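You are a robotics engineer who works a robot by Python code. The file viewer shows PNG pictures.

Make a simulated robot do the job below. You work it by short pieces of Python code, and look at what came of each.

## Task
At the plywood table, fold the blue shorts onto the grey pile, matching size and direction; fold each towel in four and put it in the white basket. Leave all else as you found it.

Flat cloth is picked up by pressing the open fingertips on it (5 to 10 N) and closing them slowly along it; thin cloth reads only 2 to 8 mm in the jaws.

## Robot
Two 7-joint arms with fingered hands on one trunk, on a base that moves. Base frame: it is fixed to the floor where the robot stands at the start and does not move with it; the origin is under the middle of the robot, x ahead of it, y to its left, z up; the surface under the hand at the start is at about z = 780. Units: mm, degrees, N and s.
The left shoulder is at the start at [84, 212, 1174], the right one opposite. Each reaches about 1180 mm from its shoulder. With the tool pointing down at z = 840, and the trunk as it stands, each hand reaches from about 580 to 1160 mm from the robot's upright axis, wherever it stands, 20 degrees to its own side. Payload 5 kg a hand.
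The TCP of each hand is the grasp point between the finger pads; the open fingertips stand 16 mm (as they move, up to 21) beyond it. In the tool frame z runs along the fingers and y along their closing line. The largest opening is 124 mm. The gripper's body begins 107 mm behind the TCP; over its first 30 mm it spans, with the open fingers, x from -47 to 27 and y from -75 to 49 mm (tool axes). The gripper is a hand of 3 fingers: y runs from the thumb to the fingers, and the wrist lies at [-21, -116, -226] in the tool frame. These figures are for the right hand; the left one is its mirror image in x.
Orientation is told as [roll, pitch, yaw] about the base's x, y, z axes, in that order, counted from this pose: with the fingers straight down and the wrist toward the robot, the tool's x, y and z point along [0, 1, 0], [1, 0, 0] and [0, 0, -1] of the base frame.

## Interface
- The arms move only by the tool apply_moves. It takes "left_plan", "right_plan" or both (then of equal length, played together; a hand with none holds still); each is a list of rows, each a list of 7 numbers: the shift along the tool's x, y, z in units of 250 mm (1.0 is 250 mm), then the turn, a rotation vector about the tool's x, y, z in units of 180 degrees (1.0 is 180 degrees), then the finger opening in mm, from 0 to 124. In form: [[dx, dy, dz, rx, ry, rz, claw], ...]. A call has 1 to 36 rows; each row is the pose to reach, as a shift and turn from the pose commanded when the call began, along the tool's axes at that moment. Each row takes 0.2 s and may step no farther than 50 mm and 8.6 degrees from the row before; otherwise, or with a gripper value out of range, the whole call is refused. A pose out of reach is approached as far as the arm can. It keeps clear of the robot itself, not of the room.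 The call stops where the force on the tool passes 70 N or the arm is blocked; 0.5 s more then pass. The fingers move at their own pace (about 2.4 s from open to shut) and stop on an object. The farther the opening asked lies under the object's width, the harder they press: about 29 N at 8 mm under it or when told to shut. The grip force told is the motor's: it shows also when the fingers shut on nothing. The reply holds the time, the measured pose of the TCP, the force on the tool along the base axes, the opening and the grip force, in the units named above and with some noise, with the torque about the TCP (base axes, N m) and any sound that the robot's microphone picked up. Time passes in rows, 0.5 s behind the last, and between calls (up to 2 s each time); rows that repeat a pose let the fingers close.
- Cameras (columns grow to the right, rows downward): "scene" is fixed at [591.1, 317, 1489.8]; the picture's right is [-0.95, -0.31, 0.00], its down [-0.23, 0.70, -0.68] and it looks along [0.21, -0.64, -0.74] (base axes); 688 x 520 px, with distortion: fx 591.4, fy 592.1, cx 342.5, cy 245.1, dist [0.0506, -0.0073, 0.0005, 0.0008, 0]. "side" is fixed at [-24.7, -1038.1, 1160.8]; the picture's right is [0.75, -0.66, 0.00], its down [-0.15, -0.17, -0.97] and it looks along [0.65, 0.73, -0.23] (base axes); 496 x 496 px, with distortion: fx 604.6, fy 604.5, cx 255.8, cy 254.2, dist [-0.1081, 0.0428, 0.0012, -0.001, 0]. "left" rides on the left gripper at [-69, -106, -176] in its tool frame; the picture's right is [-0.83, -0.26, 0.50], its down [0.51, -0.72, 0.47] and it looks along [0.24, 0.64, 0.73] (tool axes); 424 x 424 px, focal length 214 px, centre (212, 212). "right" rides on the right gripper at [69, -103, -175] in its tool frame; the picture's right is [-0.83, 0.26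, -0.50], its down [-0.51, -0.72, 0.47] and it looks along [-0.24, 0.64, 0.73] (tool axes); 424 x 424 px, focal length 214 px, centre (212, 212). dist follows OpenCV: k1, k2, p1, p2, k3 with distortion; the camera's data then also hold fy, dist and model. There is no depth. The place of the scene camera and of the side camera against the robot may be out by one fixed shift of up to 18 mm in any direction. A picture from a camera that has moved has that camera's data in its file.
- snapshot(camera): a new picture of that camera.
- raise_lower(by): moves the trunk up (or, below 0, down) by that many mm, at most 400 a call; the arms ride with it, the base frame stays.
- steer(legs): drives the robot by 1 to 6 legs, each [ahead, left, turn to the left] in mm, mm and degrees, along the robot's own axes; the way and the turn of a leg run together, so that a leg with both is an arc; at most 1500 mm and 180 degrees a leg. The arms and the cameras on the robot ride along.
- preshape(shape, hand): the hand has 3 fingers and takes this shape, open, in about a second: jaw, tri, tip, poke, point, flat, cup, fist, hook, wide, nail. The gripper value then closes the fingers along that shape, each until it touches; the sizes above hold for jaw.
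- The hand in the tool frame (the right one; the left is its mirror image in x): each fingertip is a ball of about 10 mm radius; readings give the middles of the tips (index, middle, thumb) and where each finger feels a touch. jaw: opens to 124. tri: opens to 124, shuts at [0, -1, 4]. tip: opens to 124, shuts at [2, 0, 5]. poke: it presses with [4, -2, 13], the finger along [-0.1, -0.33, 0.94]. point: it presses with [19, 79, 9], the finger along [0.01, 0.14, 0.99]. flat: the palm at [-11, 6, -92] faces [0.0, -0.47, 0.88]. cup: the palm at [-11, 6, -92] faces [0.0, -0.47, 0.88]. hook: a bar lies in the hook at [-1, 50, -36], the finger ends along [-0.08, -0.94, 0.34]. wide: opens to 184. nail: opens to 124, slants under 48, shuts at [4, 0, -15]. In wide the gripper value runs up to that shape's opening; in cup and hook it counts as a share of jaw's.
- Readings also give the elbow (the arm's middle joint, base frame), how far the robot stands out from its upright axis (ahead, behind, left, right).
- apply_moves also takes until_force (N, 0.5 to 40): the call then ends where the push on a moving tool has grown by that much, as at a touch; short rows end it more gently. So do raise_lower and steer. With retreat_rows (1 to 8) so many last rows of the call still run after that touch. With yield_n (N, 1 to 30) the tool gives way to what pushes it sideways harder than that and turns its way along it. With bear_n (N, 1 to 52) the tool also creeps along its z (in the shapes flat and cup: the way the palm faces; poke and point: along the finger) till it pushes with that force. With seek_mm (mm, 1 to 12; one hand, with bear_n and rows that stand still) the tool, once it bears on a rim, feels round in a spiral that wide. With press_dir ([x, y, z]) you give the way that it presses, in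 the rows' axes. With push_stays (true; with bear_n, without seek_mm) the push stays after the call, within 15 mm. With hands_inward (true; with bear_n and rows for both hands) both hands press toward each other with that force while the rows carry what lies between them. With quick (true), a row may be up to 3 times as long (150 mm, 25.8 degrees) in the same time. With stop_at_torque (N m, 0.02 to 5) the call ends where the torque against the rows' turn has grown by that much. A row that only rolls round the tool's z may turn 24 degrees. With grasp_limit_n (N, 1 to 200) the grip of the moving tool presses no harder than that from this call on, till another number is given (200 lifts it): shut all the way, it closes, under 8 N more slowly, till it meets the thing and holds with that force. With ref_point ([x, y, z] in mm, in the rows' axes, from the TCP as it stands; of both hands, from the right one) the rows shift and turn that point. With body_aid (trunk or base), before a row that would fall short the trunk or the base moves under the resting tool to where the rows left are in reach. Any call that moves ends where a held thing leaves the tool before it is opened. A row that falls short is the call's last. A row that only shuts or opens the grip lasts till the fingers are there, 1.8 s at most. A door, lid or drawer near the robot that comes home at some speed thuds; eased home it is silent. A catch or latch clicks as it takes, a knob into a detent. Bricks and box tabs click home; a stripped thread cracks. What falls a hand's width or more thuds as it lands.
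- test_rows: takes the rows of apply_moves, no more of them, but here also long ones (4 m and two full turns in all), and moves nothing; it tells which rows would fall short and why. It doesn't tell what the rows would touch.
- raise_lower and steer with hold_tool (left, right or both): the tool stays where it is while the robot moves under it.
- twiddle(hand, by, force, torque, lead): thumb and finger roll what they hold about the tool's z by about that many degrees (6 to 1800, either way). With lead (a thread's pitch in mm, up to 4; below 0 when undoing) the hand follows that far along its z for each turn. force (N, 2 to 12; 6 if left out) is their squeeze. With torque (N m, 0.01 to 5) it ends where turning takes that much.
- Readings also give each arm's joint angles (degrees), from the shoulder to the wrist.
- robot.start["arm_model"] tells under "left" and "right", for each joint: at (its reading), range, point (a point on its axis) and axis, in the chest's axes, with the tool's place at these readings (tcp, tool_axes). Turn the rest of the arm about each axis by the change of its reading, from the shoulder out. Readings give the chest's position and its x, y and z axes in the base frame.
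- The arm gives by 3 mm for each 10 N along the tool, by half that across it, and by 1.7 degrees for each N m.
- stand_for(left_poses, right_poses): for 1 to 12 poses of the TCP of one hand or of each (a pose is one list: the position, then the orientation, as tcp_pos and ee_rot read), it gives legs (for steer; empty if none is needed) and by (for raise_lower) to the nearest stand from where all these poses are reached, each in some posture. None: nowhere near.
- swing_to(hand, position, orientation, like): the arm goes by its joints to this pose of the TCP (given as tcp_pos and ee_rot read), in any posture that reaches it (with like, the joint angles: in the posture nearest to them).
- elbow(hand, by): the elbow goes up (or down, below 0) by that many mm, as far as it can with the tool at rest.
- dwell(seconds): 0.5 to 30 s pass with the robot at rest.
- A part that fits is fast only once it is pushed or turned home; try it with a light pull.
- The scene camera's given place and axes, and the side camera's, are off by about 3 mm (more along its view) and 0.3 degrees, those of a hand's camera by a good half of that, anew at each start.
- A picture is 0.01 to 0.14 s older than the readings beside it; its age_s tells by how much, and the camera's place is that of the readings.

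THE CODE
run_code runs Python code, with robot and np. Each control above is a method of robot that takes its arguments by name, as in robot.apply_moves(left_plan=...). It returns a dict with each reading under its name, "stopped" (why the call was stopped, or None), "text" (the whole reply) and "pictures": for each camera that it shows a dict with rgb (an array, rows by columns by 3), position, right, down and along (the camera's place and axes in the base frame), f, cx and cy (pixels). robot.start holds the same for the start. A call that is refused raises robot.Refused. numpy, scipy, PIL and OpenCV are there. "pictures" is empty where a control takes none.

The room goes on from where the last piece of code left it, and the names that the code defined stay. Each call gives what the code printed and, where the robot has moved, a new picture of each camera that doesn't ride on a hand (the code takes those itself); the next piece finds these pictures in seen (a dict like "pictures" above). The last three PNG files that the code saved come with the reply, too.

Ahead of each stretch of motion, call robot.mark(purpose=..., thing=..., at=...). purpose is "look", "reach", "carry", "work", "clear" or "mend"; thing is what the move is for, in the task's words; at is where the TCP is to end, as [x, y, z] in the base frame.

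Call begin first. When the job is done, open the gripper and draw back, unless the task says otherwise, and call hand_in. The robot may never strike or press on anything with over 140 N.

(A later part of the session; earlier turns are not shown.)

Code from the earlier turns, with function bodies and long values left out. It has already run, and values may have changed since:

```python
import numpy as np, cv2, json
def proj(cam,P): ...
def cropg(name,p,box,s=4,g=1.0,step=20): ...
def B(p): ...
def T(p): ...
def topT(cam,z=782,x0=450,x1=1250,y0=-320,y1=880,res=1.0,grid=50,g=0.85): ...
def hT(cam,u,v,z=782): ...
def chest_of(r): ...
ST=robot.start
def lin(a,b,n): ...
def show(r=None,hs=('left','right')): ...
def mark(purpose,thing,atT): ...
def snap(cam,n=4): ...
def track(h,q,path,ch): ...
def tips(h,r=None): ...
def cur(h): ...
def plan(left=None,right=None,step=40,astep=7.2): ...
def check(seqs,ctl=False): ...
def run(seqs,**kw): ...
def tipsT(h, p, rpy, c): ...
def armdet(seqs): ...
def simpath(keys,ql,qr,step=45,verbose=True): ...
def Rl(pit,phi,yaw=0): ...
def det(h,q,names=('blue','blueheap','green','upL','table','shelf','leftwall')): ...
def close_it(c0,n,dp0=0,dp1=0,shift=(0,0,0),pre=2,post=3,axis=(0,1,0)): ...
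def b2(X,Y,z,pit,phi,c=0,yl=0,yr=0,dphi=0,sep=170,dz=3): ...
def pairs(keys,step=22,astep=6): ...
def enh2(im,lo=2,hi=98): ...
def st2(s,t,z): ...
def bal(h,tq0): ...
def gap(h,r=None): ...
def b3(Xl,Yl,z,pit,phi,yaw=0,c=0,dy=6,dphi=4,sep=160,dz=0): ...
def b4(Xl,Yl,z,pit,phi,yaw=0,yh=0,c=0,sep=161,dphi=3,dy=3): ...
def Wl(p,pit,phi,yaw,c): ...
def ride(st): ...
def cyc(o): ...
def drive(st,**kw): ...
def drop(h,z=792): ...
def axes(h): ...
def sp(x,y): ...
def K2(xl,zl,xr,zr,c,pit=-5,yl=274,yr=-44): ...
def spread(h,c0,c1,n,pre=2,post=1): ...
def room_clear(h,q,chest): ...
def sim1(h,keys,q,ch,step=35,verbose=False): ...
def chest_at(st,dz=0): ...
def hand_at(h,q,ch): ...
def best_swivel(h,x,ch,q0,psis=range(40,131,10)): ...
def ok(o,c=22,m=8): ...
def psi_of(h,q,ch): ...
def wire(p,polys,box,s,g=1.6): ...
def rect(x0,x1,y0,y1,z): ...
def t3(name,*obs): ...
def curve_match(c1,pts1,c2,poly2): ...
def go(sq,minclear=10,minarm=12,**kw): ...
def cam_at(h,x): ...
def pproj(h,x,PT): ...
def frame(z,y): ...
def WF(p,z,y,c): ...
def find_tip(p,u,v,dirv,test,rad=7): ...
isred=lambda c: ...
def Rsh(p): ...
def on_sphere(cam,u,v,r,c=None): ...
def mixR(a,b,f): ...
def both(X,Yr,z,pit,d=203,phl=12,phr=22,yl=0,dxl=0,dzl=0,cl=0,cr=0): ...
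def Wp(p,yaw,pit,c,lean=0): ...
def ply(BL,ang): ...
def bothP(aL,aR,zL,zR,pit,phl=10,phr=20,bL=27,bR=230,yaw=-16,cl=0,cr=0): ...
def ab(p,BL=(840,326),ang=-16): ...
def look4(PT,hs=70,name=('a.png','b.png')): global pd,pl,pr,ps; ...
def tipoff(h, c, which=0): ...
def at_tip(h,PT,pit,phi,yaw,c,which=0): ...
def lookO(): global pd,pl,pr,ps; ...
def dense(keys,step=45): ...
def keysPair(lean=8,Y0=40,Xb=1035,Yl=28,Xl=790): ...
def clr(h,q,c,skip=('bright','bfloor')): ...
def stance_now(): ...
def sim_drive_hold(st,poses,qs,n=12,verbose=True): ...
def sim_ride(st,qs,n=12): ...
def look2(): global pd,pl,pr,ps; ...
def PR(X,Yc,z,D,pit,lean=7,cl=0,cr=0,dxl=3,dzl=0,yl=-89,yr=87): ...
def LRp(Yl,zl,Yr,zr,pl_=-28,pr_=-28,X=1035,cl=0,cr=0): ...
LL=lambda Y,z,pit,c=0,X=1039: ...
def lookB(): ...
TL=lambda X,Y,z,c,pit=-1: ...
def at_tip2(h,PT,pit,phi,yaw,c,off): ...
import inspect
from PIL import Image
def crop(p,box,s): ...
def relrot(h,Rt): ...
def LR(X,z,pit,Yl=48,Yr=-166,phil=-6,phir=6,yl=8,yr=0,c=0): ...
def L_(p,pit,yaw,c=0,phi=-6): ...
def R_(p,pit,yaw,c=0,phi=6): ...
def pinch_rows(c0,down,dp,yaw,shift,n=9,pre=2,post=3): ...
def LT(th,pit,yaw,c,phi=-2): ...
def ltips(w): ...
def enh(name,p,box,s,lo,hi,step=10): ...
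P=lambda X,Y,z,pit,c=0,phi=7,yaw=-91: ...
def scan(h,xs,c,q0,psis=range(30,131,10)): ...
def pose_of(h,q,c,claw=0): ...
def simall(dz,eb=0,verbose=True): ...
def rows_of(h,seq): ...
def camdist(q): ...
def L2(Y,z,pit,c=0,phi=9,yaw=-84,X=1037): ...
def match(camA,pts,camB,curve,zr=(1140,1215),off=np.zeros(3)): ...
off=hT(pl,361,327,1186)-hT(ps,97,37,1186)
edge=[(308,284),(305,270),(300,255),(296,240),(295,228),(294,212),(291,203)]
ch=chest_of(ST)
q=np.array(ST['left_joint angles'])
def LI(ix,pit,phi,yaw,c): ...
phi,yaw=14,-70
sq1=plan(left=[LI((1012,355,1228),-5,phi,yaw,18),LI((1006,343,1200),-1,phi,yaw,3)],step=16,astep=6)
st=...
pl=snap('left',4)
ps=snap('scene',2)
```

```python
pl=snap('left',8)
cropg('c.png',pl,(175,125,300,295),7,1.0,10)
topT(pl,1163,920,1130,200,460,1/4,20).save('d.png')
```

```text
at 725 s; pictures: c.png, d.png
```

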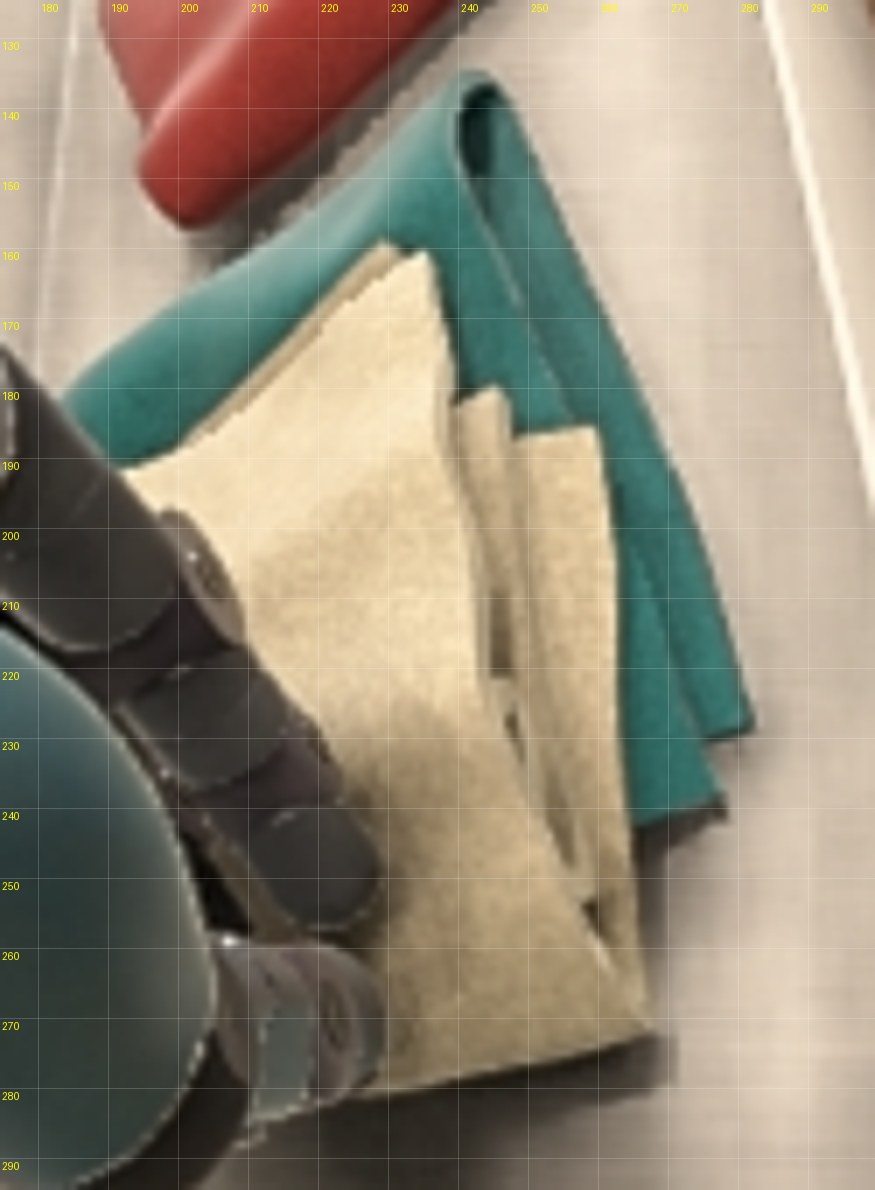

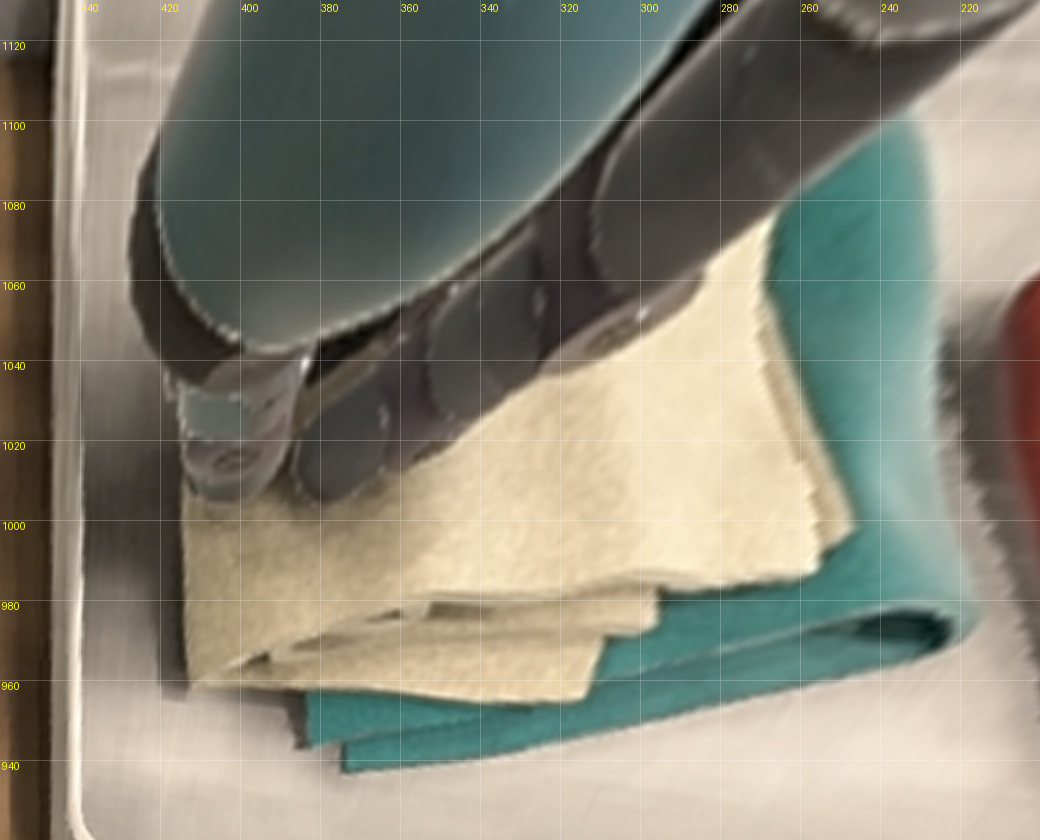

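```python
ch=chest_of(ST); q=np.array(ST['left_joint angles'])
for phi,yaw in [(3,-60),(3,-50),(3,-42)]:
    ks=[LI((1010,370,1198),-1,9,-64,8),LI((1018,342,1194),0,phi,yaw,8),LI((1018,342,1178),0,phi,yaw,8),LI((1012,384,1175),0,phi,yaw,8),LI((1012,380,1215),-3,phi,yaw,8)]
    sq=plan(left=ks,step=15,astep=6)
    Q,_=track('left',q,sq['left'],ch)
    print(phi,yaw,min(camdist(x)[0] for x in Q),min((room_clear('left',x,ch)[::-1] for x in Q)),ltips(ks[3]))
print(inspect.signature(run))
```

```text
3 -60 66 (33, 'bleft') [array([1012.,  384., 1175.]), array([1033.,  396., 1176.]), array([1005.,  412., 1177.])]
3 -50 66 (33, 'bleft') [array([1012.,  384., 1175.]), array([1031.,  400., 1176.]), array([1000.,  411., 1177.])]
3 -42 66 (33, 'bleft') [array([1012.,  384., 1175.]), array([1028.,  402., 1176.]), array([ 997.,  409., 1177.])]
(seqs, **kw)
at 725 s; pictures: none, as the robot has not moved
```

```python
phi,yaw=3,-46
mark('work','beige towel, even out its fold',(1005,396,1179))
sq1=plan(left=[LI((1008,378,1198),-1,11,-65,8),LI((1020,346,1200),0,4,-50,8),LI((1019,340,1188),0,phi,yaw,8)],step=14,astep=6)
st=[LI((1018,341,1179),0,phi,yaw,8)]+[LI((1018-7*s,341+42*s,1178-3*s),0,phi,yaw,8) for s in np.linspace(1/6,1,6)]
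go({'left':sq1['left']+st})
print([T(t).round() for t in tips('left')])
pl=snap('left',4); crop(pl,(0,0,424,424),2).save('d.png')
ps=snap('scene',2); cropg('c.png',ps,(70,0,250,90),8,0.8,10)
topT(pl,1163,920,1130,200,460,1/4,20).save('e.png')
```

```text
left 14 err 0 margin 31 ('bleft', 33) at 13 end q [138.  73. -83.  82. 105. -79. -26.] el [ 541.  592. 1229.]
arms 507
t 728.3 stopped None base [139.3, -105.8, -46.3] chest [184.2, -155.1, 1184.1]
  left T [1006.6  399.  1181. ] rpy [  2.8  -0.2 -46. ] F [-0.2 -1.3  2.9] w 7.0 g 0.0 el [ 541.  592. 1228.] q [138.  73. -83.  82. 105. -79. -26.] ('bleft', 34)
  extra {"left joints allow a turn about the tool's z of": [70.0, -180.0]}
[array([1010.,  383., 1176.]), array([1029.,  400., 1176.]), array([ 997.,  409., 1177.])]
at 728 s; pictures: scene, side, d.png, c.png, e.png
```

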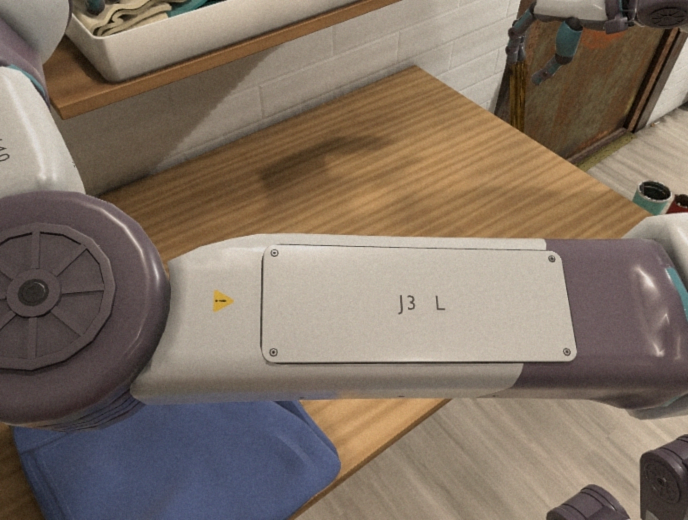

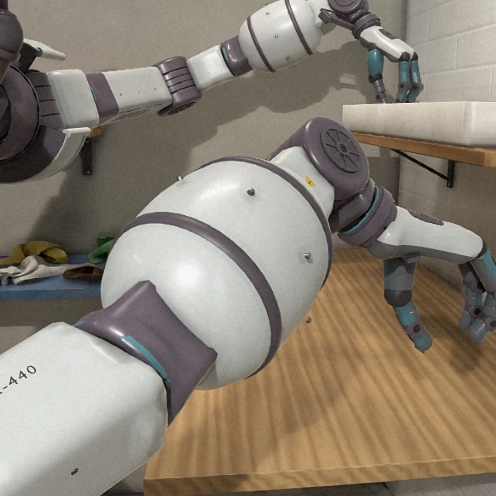

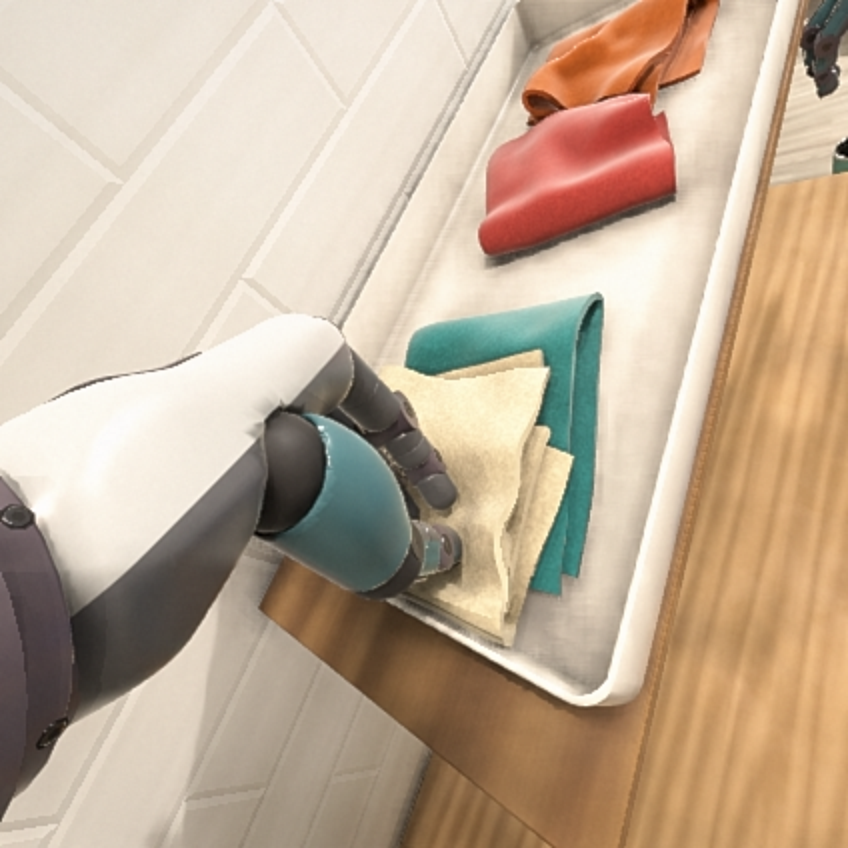

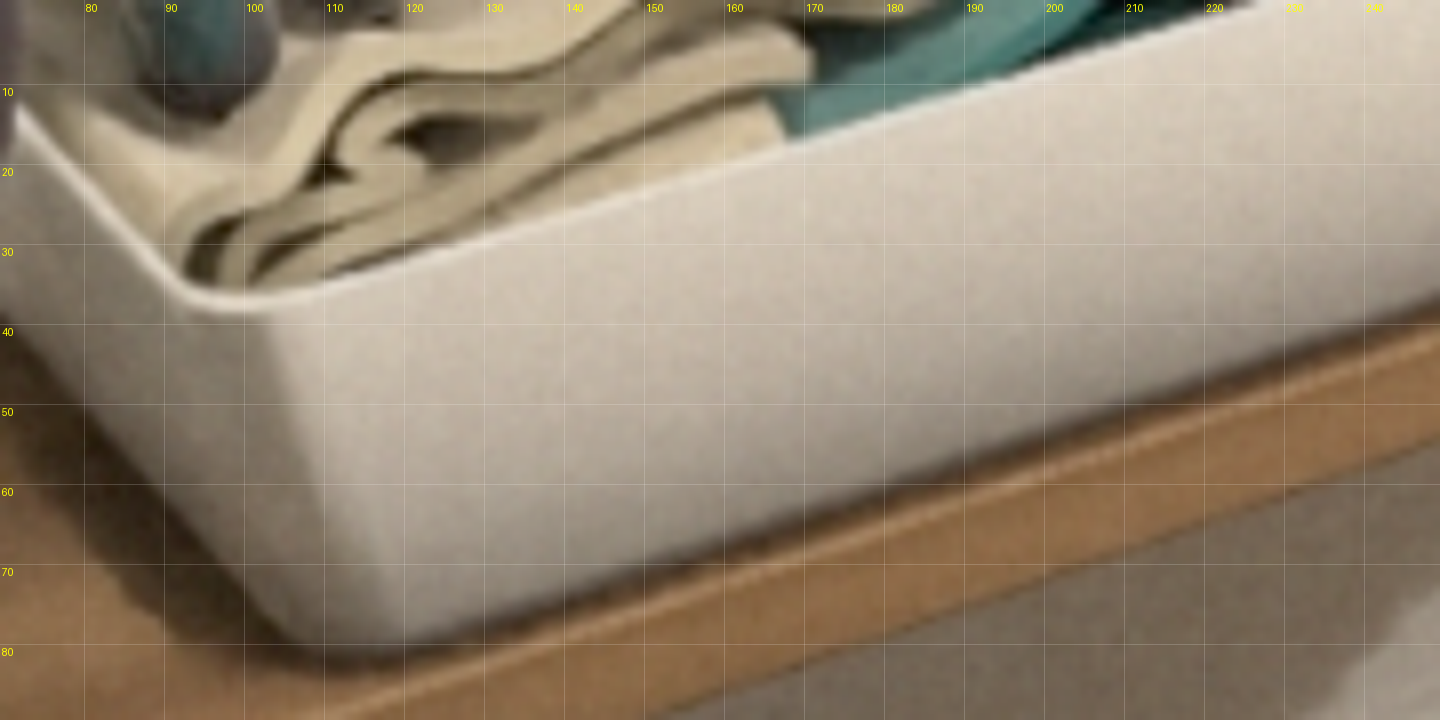

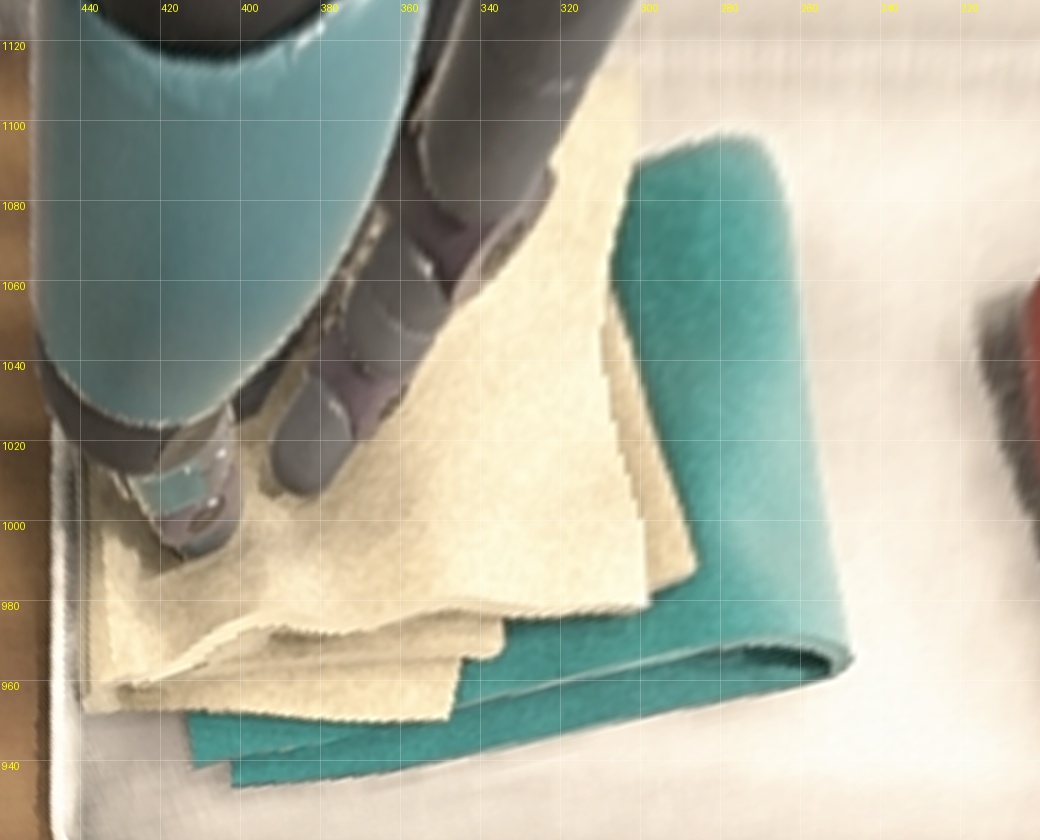

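```python
ch=chest_of(ST)
ks=[LI((1011,381,1186),0,3,-46,10),LI((1012,376,1205),-2,4,-48,20),LI((1014,365,1245),-8,8,-55,36)]
sq=plan(left=ks,step=16,astep=6)
mark('clear','beige towel, lift off',(1000,390,1250))
go(sq)
pl=snap('left',8); crop(pl,(0,0,424,424),2).save('d.png')
ps=snap('scene',3); cropg('c.png',ps,(50,0,250,90),7,0.8,10)
topT(pl,1163,920,1140,200,470,1/4,20).save('e.png')
```

```text
left 6 err 0 margin 29 ('upL', 39) at 4 end q [141.  73. -79.  80. 110. -78. -35.] el [ 537.  594. 1235.]
arms 510
t 730.1 stopped None base [139.3, -105.8, -46.3] chest [184.5, -155.1, 1186.3]
  left T [1004.5  392.9 1244.9] rpy [  7.9  -7.8 -54.9] F [ 0.1 -0.4  0.6] w 34.4 g 0.1 el [ 537.  595. 1236.] q [140.  74. -79.  81. 110. -78. -35.] ('upL', 39)
  extra {"left joints allow a turn about the tool's z of": [70.0, -160.0]}
at 730 s; pictures: scene, side, d.png, c.png, e.png
```

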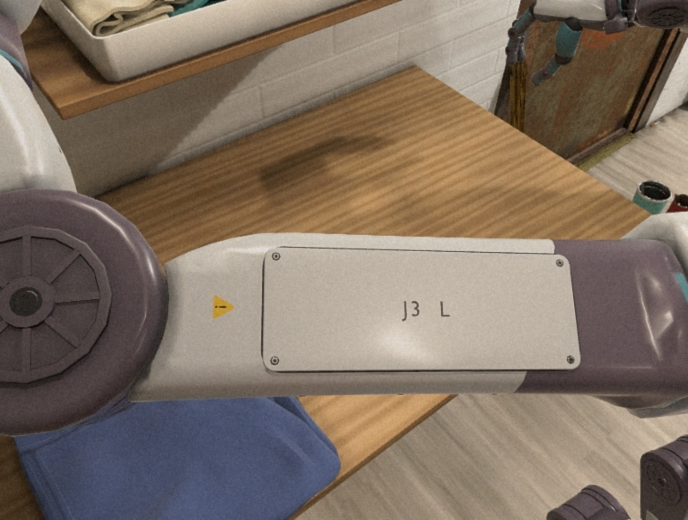

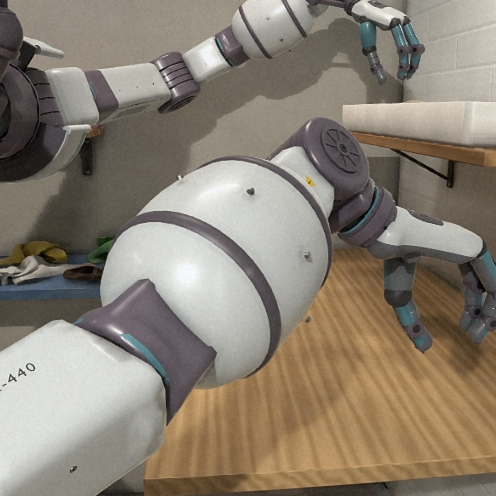

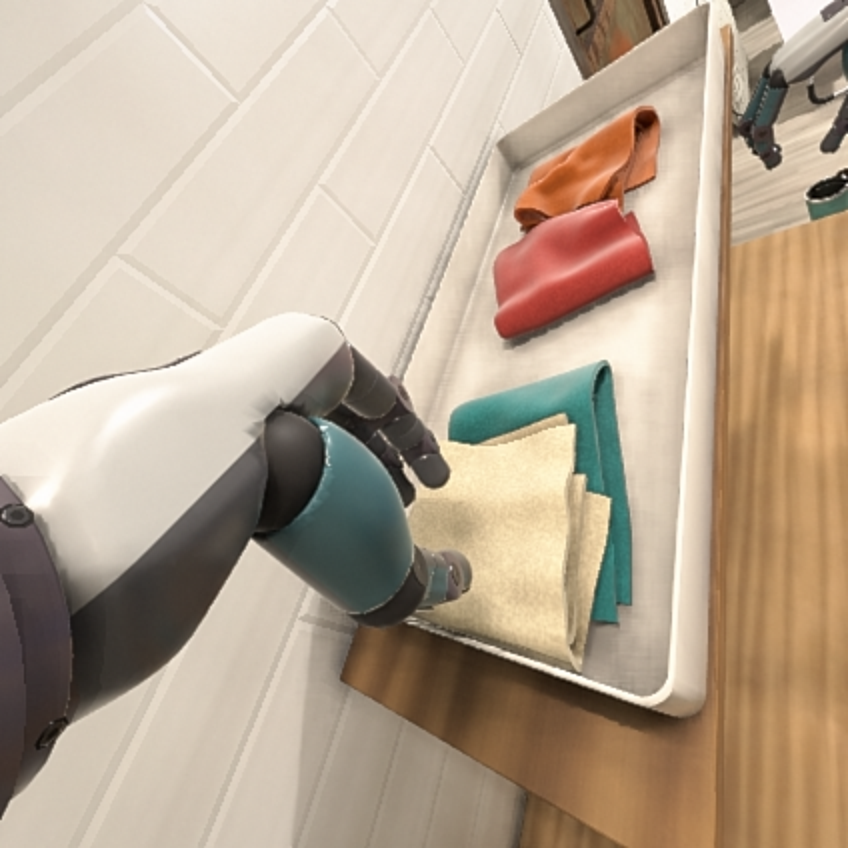

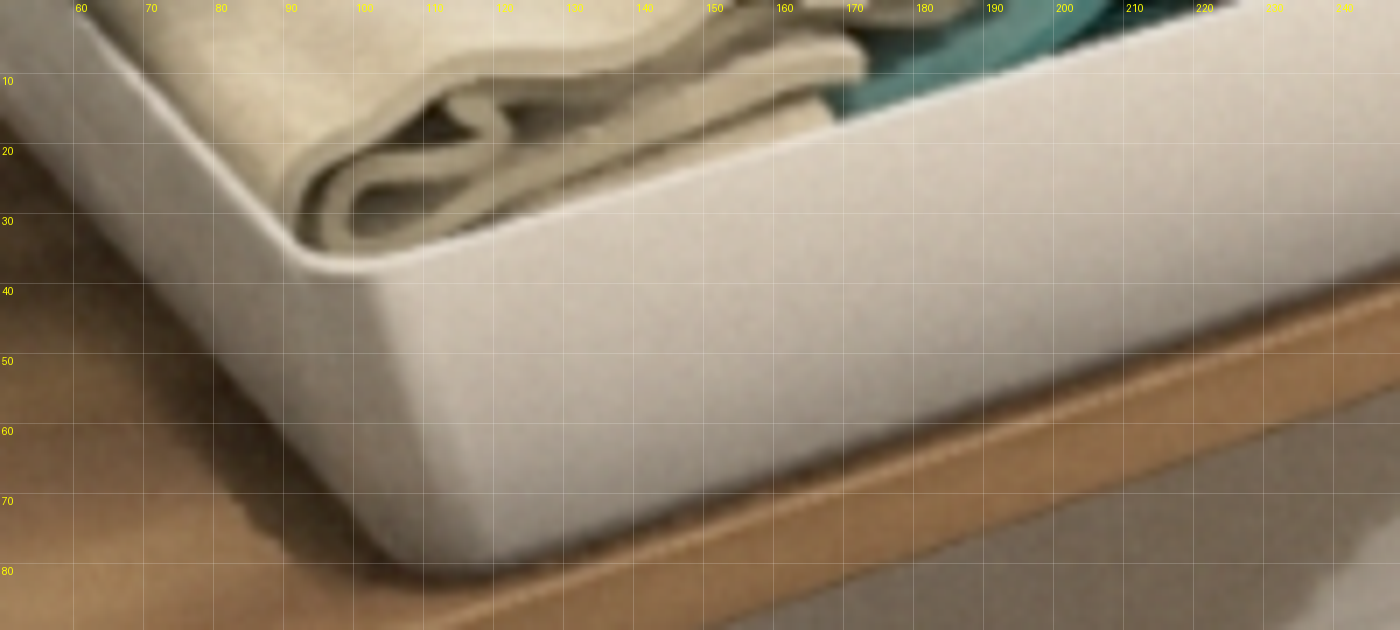

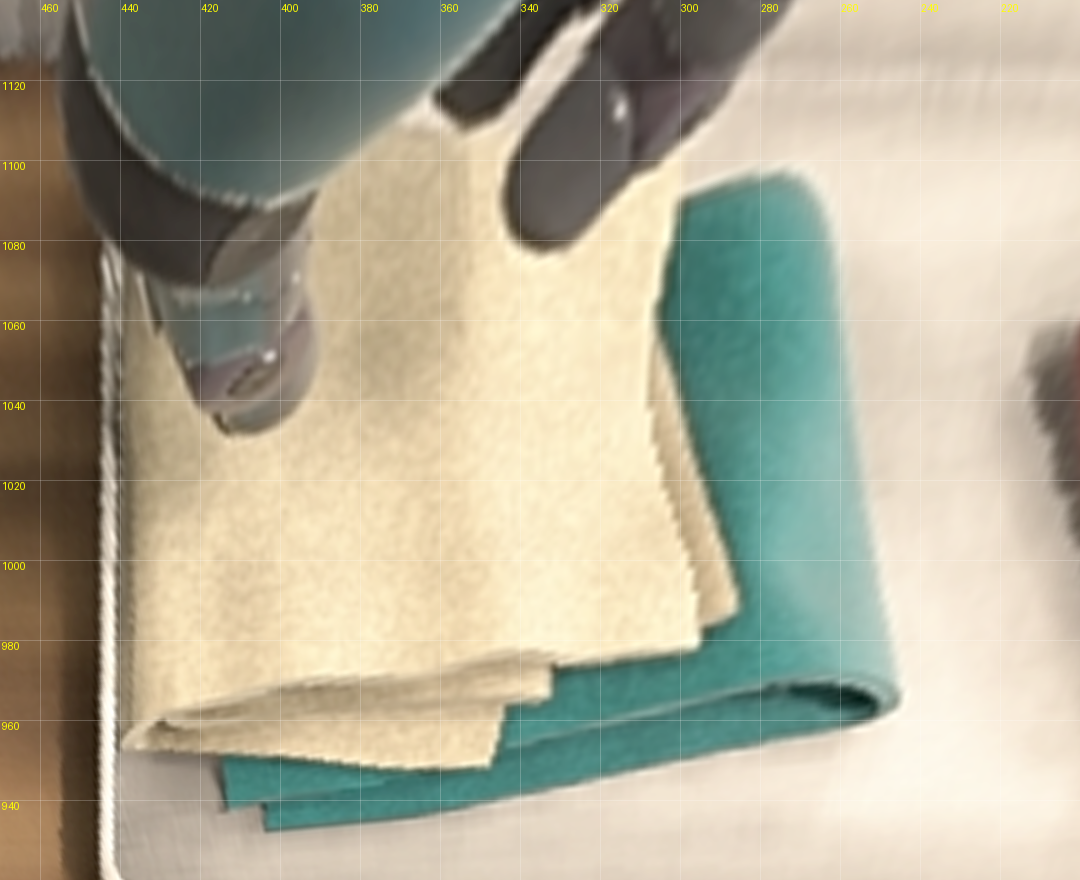

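```python
show(ST) if False else None
print({k:(v if not isinstance(v,dict) else '...') for k,v in ST.items() if k!='text' and k!='pictures'})
```

```text
{'stopped': None, 't': 730.1, 'left_tcp_pos': [1048.2, -254.3, 1244.9], 'left_ee_rot': [7.9, -7.8, -89.9], 'left_contact_force': [-0.1, -0.4, 0.6], 'left_wrist_torque': [0.11, -0.02, 0.0], 'left_grip_width': 34.4, 'left_grasp_force': 0.1, 'left_shape': 'jaw', 'left_fingertips': [[-9.2, 27.9, 5.2], [14.6, 26.4, 4.7], [-0.1, -28.7, 4.0]], 'left_joint angles': [140.0, 73.5, -78.7, 80.6, 110.1, -78.2, -35.2], 'left_elbow': [781.0, 179.0, 1235.9], 'right_tcp_pos': [554.4, -707.4, 929.3], 'right_ee_rot': [6.0, -15.1, -35.4], 'right_contact_force': [0.0, -0.2, 0.2], 'right_wrist_torque': [0.02, -0.01, 0.04], 'right_grip_width': 37.4, 'right_grasp_force': 0.1, 'right_shape': 'jaw', 'right_fingertips': [[8.2, 27.8, 4.3], [-15.5, 28.4, 4.7], [-1.0, -30.0, 4.5]], 'right_joint angles': [80.6, 49.5, -50.0, 126.0, 34.5, -72.7, 54.4], 'right_elbow': [-19.0, -745.9, 976.0], "left joints allow a turn about the tool's z of": [70.0, -160.0], 'trunk travel left (down, up)': [-370.0, 194.0], 'robot x, y, heading': [139.3, -105.8, -46.3], 'stands out': [800.0, 280.0, 770.0, 650.0], 'chest position': [184.5, -155.1, 1186.3], 'chest axes': [[0.5934, -0.612, -0.5228], [0.7179, 0.6961, 0.0001], [0.3639, -0.3754, 0.8525]]}
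at 730 s; pictures: none, as the robot has not moved
```

```python
ps=snap('scene'); pd=snap('side'); pl=snap('left')
Image.fromarray(ps['rgb']).resize((1376,1040),Image.BICUBIC).save('a.png')
Image.fromarray(pd['rgb']).resize((992,992),Image.BICUBIC).save('b.png')
Image.fromarray(pl['rgb']).resize((1060,1060),Image.BICUBIC).save('c.png')
ch=chest_of(ST); q=np.array(ST['left_joint angles'])
c0=cur('left')
for name,keys in {
 'A':[Wl((1010,300,1290),-12,8,-60,50),Wl((960,100,1310),-18,8,-70,60),Wl((830,-20,1300),-20,5,-80,60)],
 'B':[Wl((1010,280,1285),-12,8,-60,50),Wl((950,80,1300),-18,8,-70,60),Wl((800,20,1280),-20,5,-70,60)],
 }.items():
    print(name); Q=sim1('left',[c0]+keys,q,ch,verbose=True); print('camdist',min(camdist(x) for x in Q))
```

```text
A
  left 0 margin 29 ('upL', 39) at 0 end q [140.  59. -74. 111. 118. -58. -12.] el [ 626.  519. 1273.] [0, 2, 7, 12]
      [1004.  393. 1245.] el [ 537.  594. 1236.] ('upL', 39) [140.  74. -79.  81. 110. -78. -35.]
      [1010.  300. 1290.] el [ 570.  570. 1254.] ('upL', 69) [141.  68. -77.  82. 113. -76. -32.]
      [ 960.  100. 1310.] el [ 613.  532. 1267.] ('upL', 110) [140.  61. -76.  95. 115. -65. -22.]
      [ 830.  -20. 1300.] el [ 626.  519. 1273.] ('upL', 121) [140.  59. -74. 111. 118. -58. -12.]
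camdist (80, 378, 443)
B
  left 0 margin 24 ('upL', 39) at 0 end q [142.  67. -76. 120. 110. -57.   1.] el [ 578.  562. 1263.] [0, 3, 8, 12]
      [1004.  393. 1245.] el [ 537.  594. 1236.] ('upL', 39) [140.  74. -79.  81. 110. -78. -35.]
      [1010.  280. 1285.] el [ 574.  567. 1253.] ('upL', 73) [141.  68. -77.  84. 112. -74. -30.]
      [ 950.   80. 1300.] el [ 615.  531. 1266.] ('upL', 111) [140.  61. -76.  98. 113. -63. -19.]
      [ 800.   20. 1280.] el [ 578.  562. 1263.] ('upL', 78) [142.  67. -76. 120. 110. -57.   1.]
camdist (80, 378, 443)
at 730 s; pictures: a.png, b.png, c.png
```

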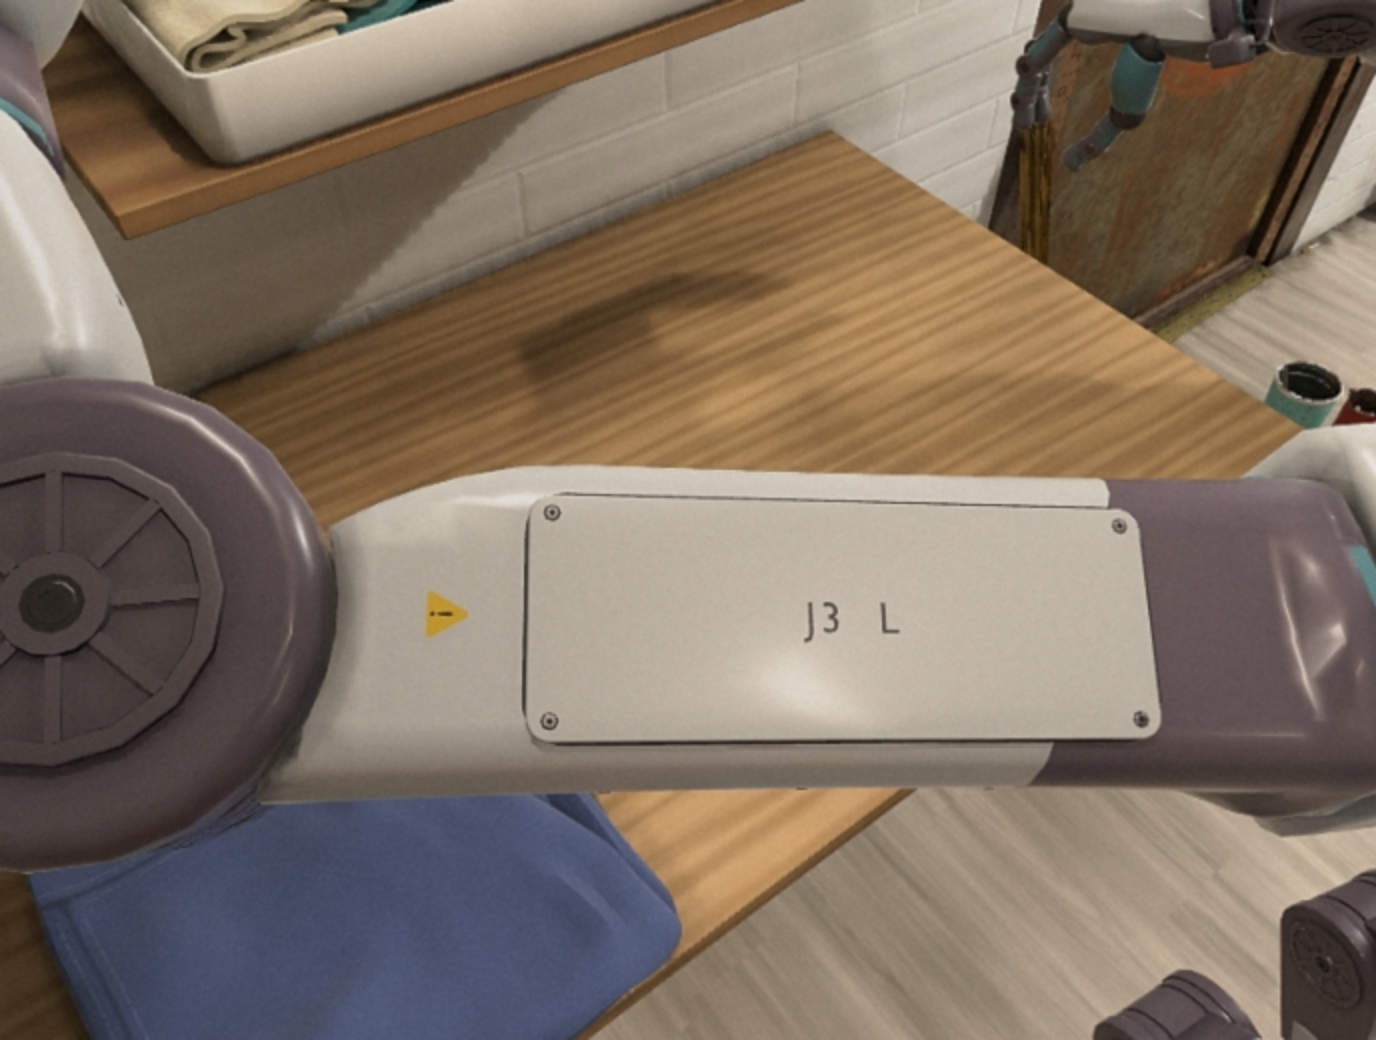

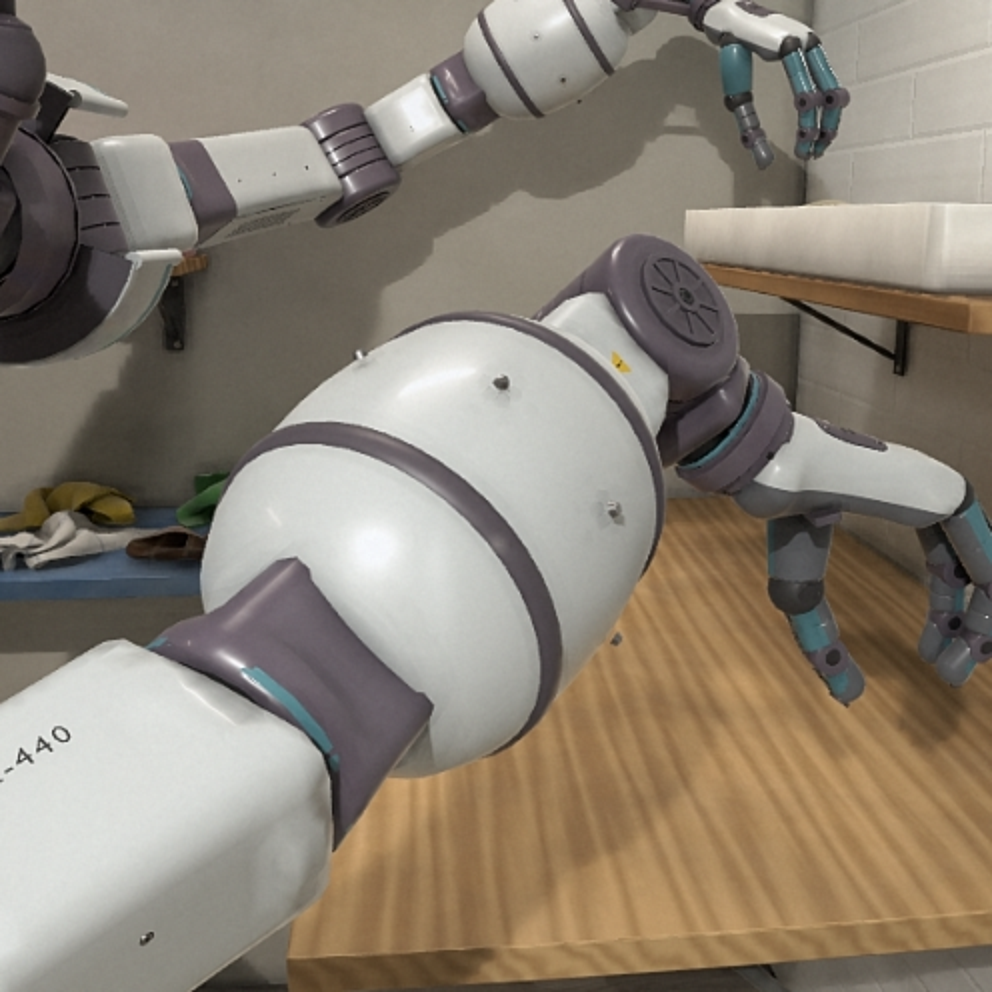

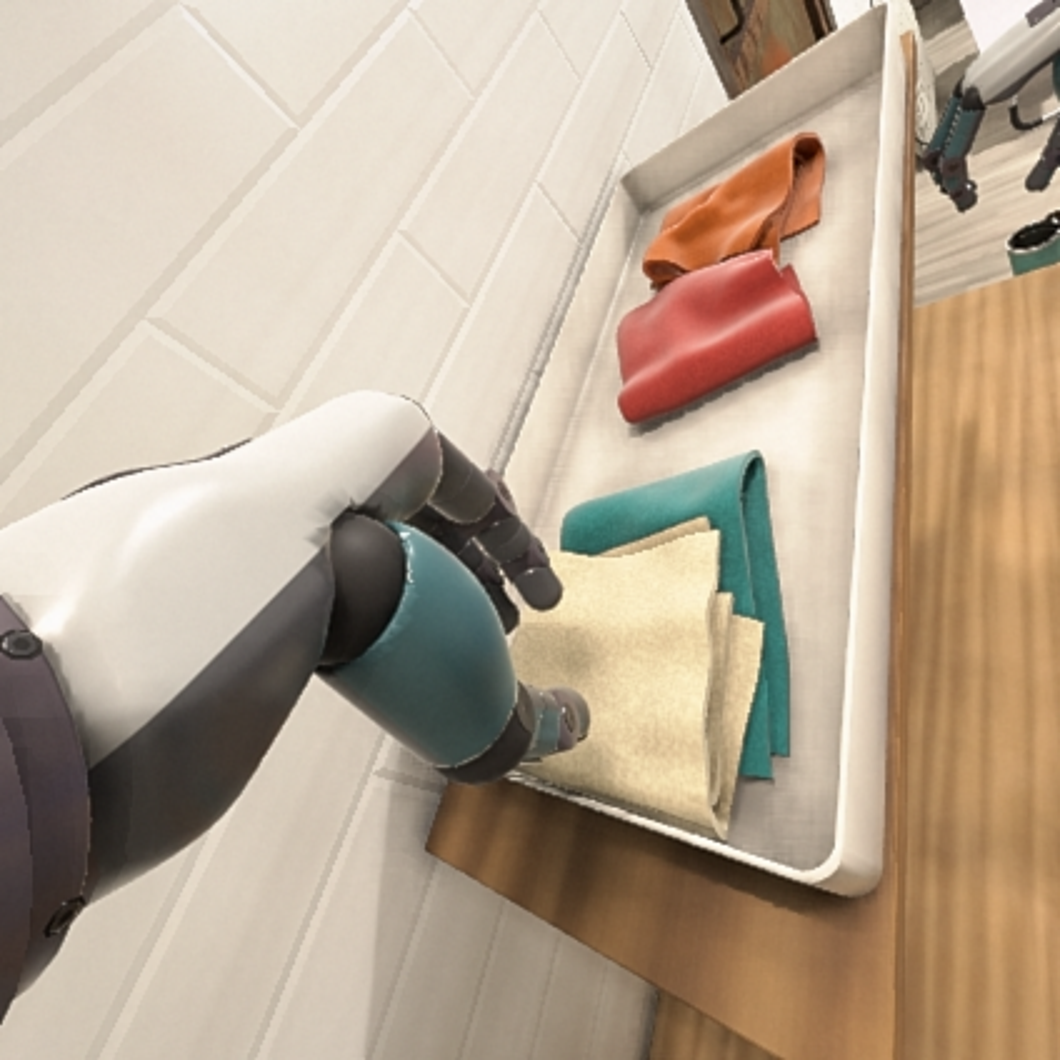

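```python
keys=[Wl((1010,300,1290),-12,8,-60,55),Wl((950,110,1310),-18,8,-68,75),Wl((820,0,1300),-20,5,-75,90)]
sq=plan(left=keys)
check(sq,ctl=True)
mark('clear','white basket',(820,0,1300))
r=go(sq)
pl=snap('left')
Image.fromarray(pl['rgb']).resize((1060,1060),Image.BICUBIC).save('c.png')
```

```text
left 15 err 0 margin 28 ('upL', 46) at 0 end q [142.  62. -75. 114. 115. -58.  -6.] el [ 605.  538. 1272.]
arms 299
every row is in reach
left 15 err 0 margin 28 ('upL', 46) at 0 end q [142.  62. -75. 114. 115. -58.  -6.] el [ 605.  538. 1272.]
arms 299
t 733.7 stopped None base [139.3, -105.8, -46.3] chest [184.7, -154.7, 1186.6]
  left T [ 819.8   -0.5 1299.9] rpy [  5.3 -20.1 -75. ] F [ 0.  -0.7  0.4] w 90.3 g 0.0 el [ 606.  538. 1271.] q [141.  62. -74. 114. 114. -58.  -6.] ('upL', 104)
  extra {"left joints allow a turn about the tool's z of": [170.0, -170.0]}
at 734 s; pictures: scene, side, c.png
```

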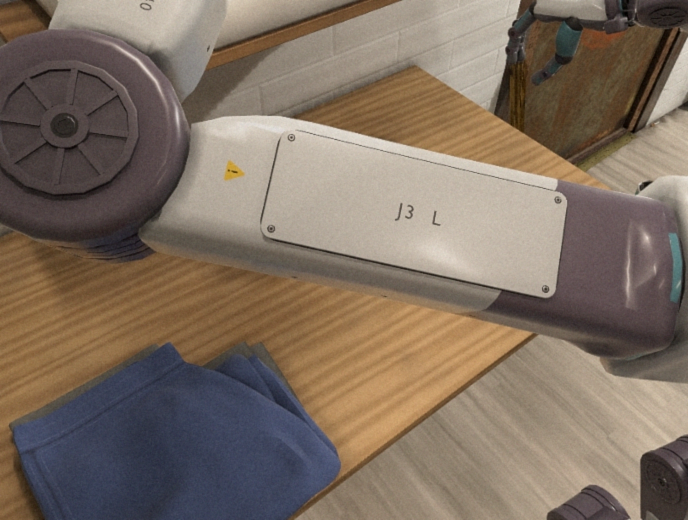

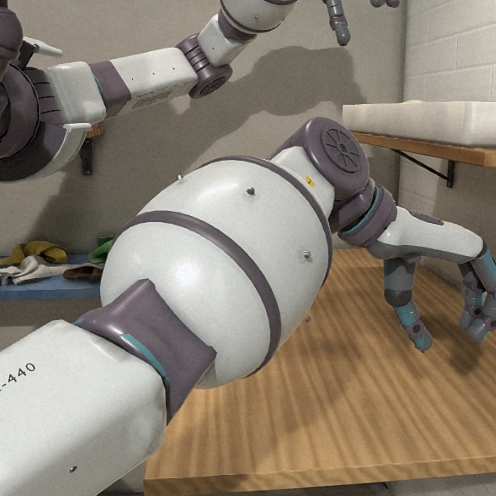

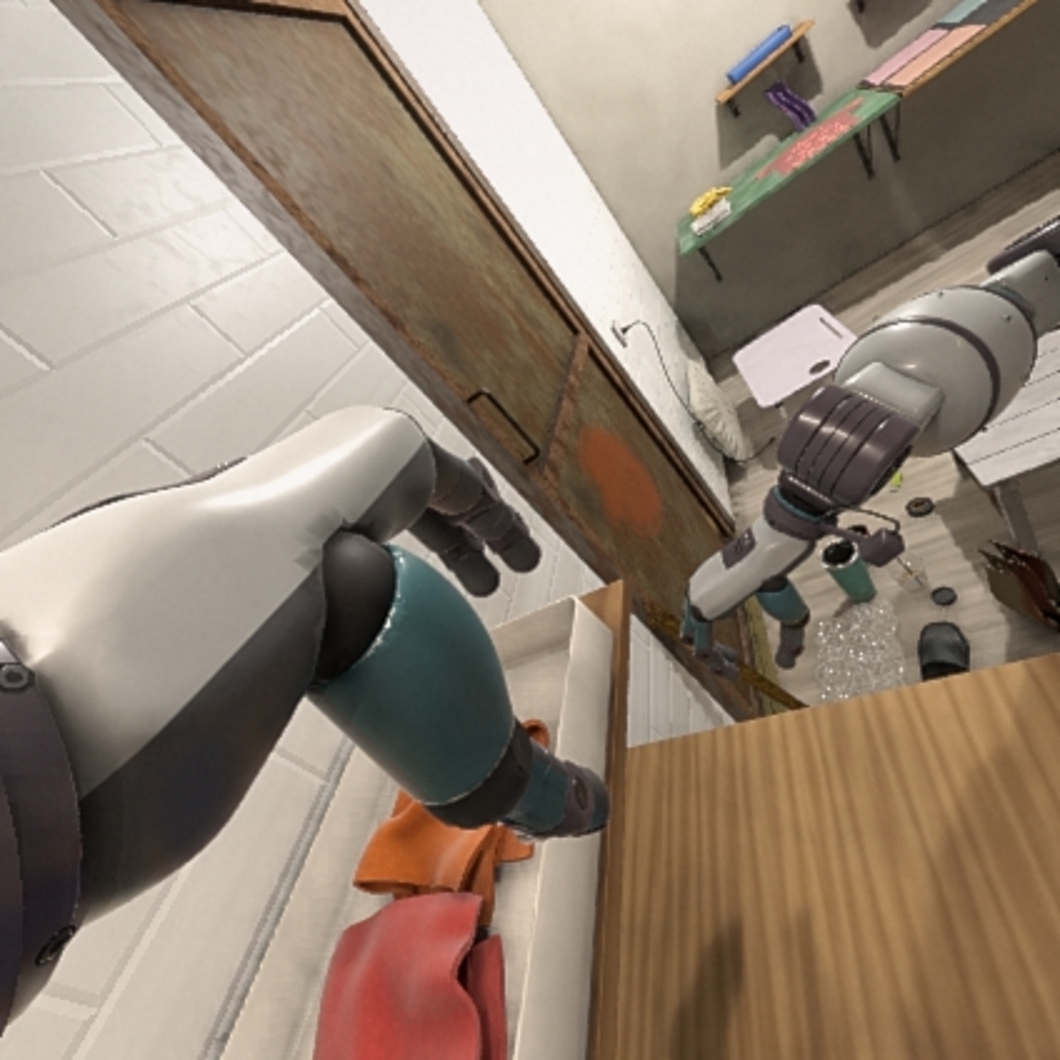

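```python
qs={h:np.array(ST[h+'_joint angles']) for h in ('left','right')}
print(stance_now())
for st in [(5,-15,-11),(60,-20,-11.3),(50,-40,-11.3),(30,-30,-15)]:
    print(st); sim_ride(st,qs)
```

```text
[174.8  -6.8 -11.3]
(5, -15, -11)
  ride {'left': ('upL', 3, np.float64(1.0)), 'right': ('shelf', 72, np.float64(0.0))} [array([ 651.,   -5., 1300.]), array([ 692., -266.,  929.])]
(60, -20, -11.3)
  ride {'left': ('upL', 38, np.float64(1.0)), 'right': ('shelf', 72, np.float64(0.0))} [array([ 706.,  -13., 1300.]), array([ 745., -274.,  929.])]
(50, -40, -11.3)
  ride {'left': ('upL', 41, np.float64(1.0)), 'right': ('shelf', 72, np.float64(0.0))} [array([ 696.,  -33., 1300.]), array([ 735., -294.,  929.])]
(30, -30, -15)
  ride {'left': ('upL', 57, np.float64(1.0)), 'right': ('shelf', 72, np.float64(0.0))} [array([ 675.,  -65., 1300.]), array([ 698., -328.,  929.])]
at 734 s; pictures: none, as the robot has not moved
```

```python
st=(55,-30,-15)
c,P=sim_ride(st,qs)
mark('clear','plywood table',T(P['left'][0]))
r=drive(st)
ps=snap('scene'); pd=snap('side'); pl=snap('left')
Image.fromarray(ps['rgb']).resize((1376,1040),Image.BICUBIC).save('a.png')
Image.fromarray(pd['rgb']).resize((992,992),Image.BICUBIC).save('b.png')
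Image.fromarray(pl['rgb']).resize((1060,1060),Image.BICUBIC).save('c.png')
```

```text
ride {'left': ('upL', 74, np.float64(1.0)), 'right': ('shelf', 72, np.float64(0.0))} [array([ 700.,  -65., 1300.]), array([ 723., -328.,  929.])]
t 735.6 stopped None base [29.2, -61.3, -49.6] chest [71.3, -109.9, 1186.5]
  left T [ 701.5  -64.2 1299. ] rpy [  5.3 -20.1 -78.5] F [ 0.3 -1.3 -0.1] w 90.3 g 0.0 el [ 520.  485. 1271.] q [141.  62. -74. 114. 114. -58.  -6.] ('upL', 74)
  right T [ 725.  -327.5  929.2] rpy [  6.  -15.1  -3.9] F [ 0.3 -0.3  0.3] w 37.4 g 0.1 el [ 256. -660.  976.] q [ 81.  50. -50. 126.  34. -73.  54.] ('shelf', 189)
stance T [ 59.1 -33.5   0. ] -14.600000000000001
at 736 s; pictures: scene, side, a.png, b.png, c.png
```

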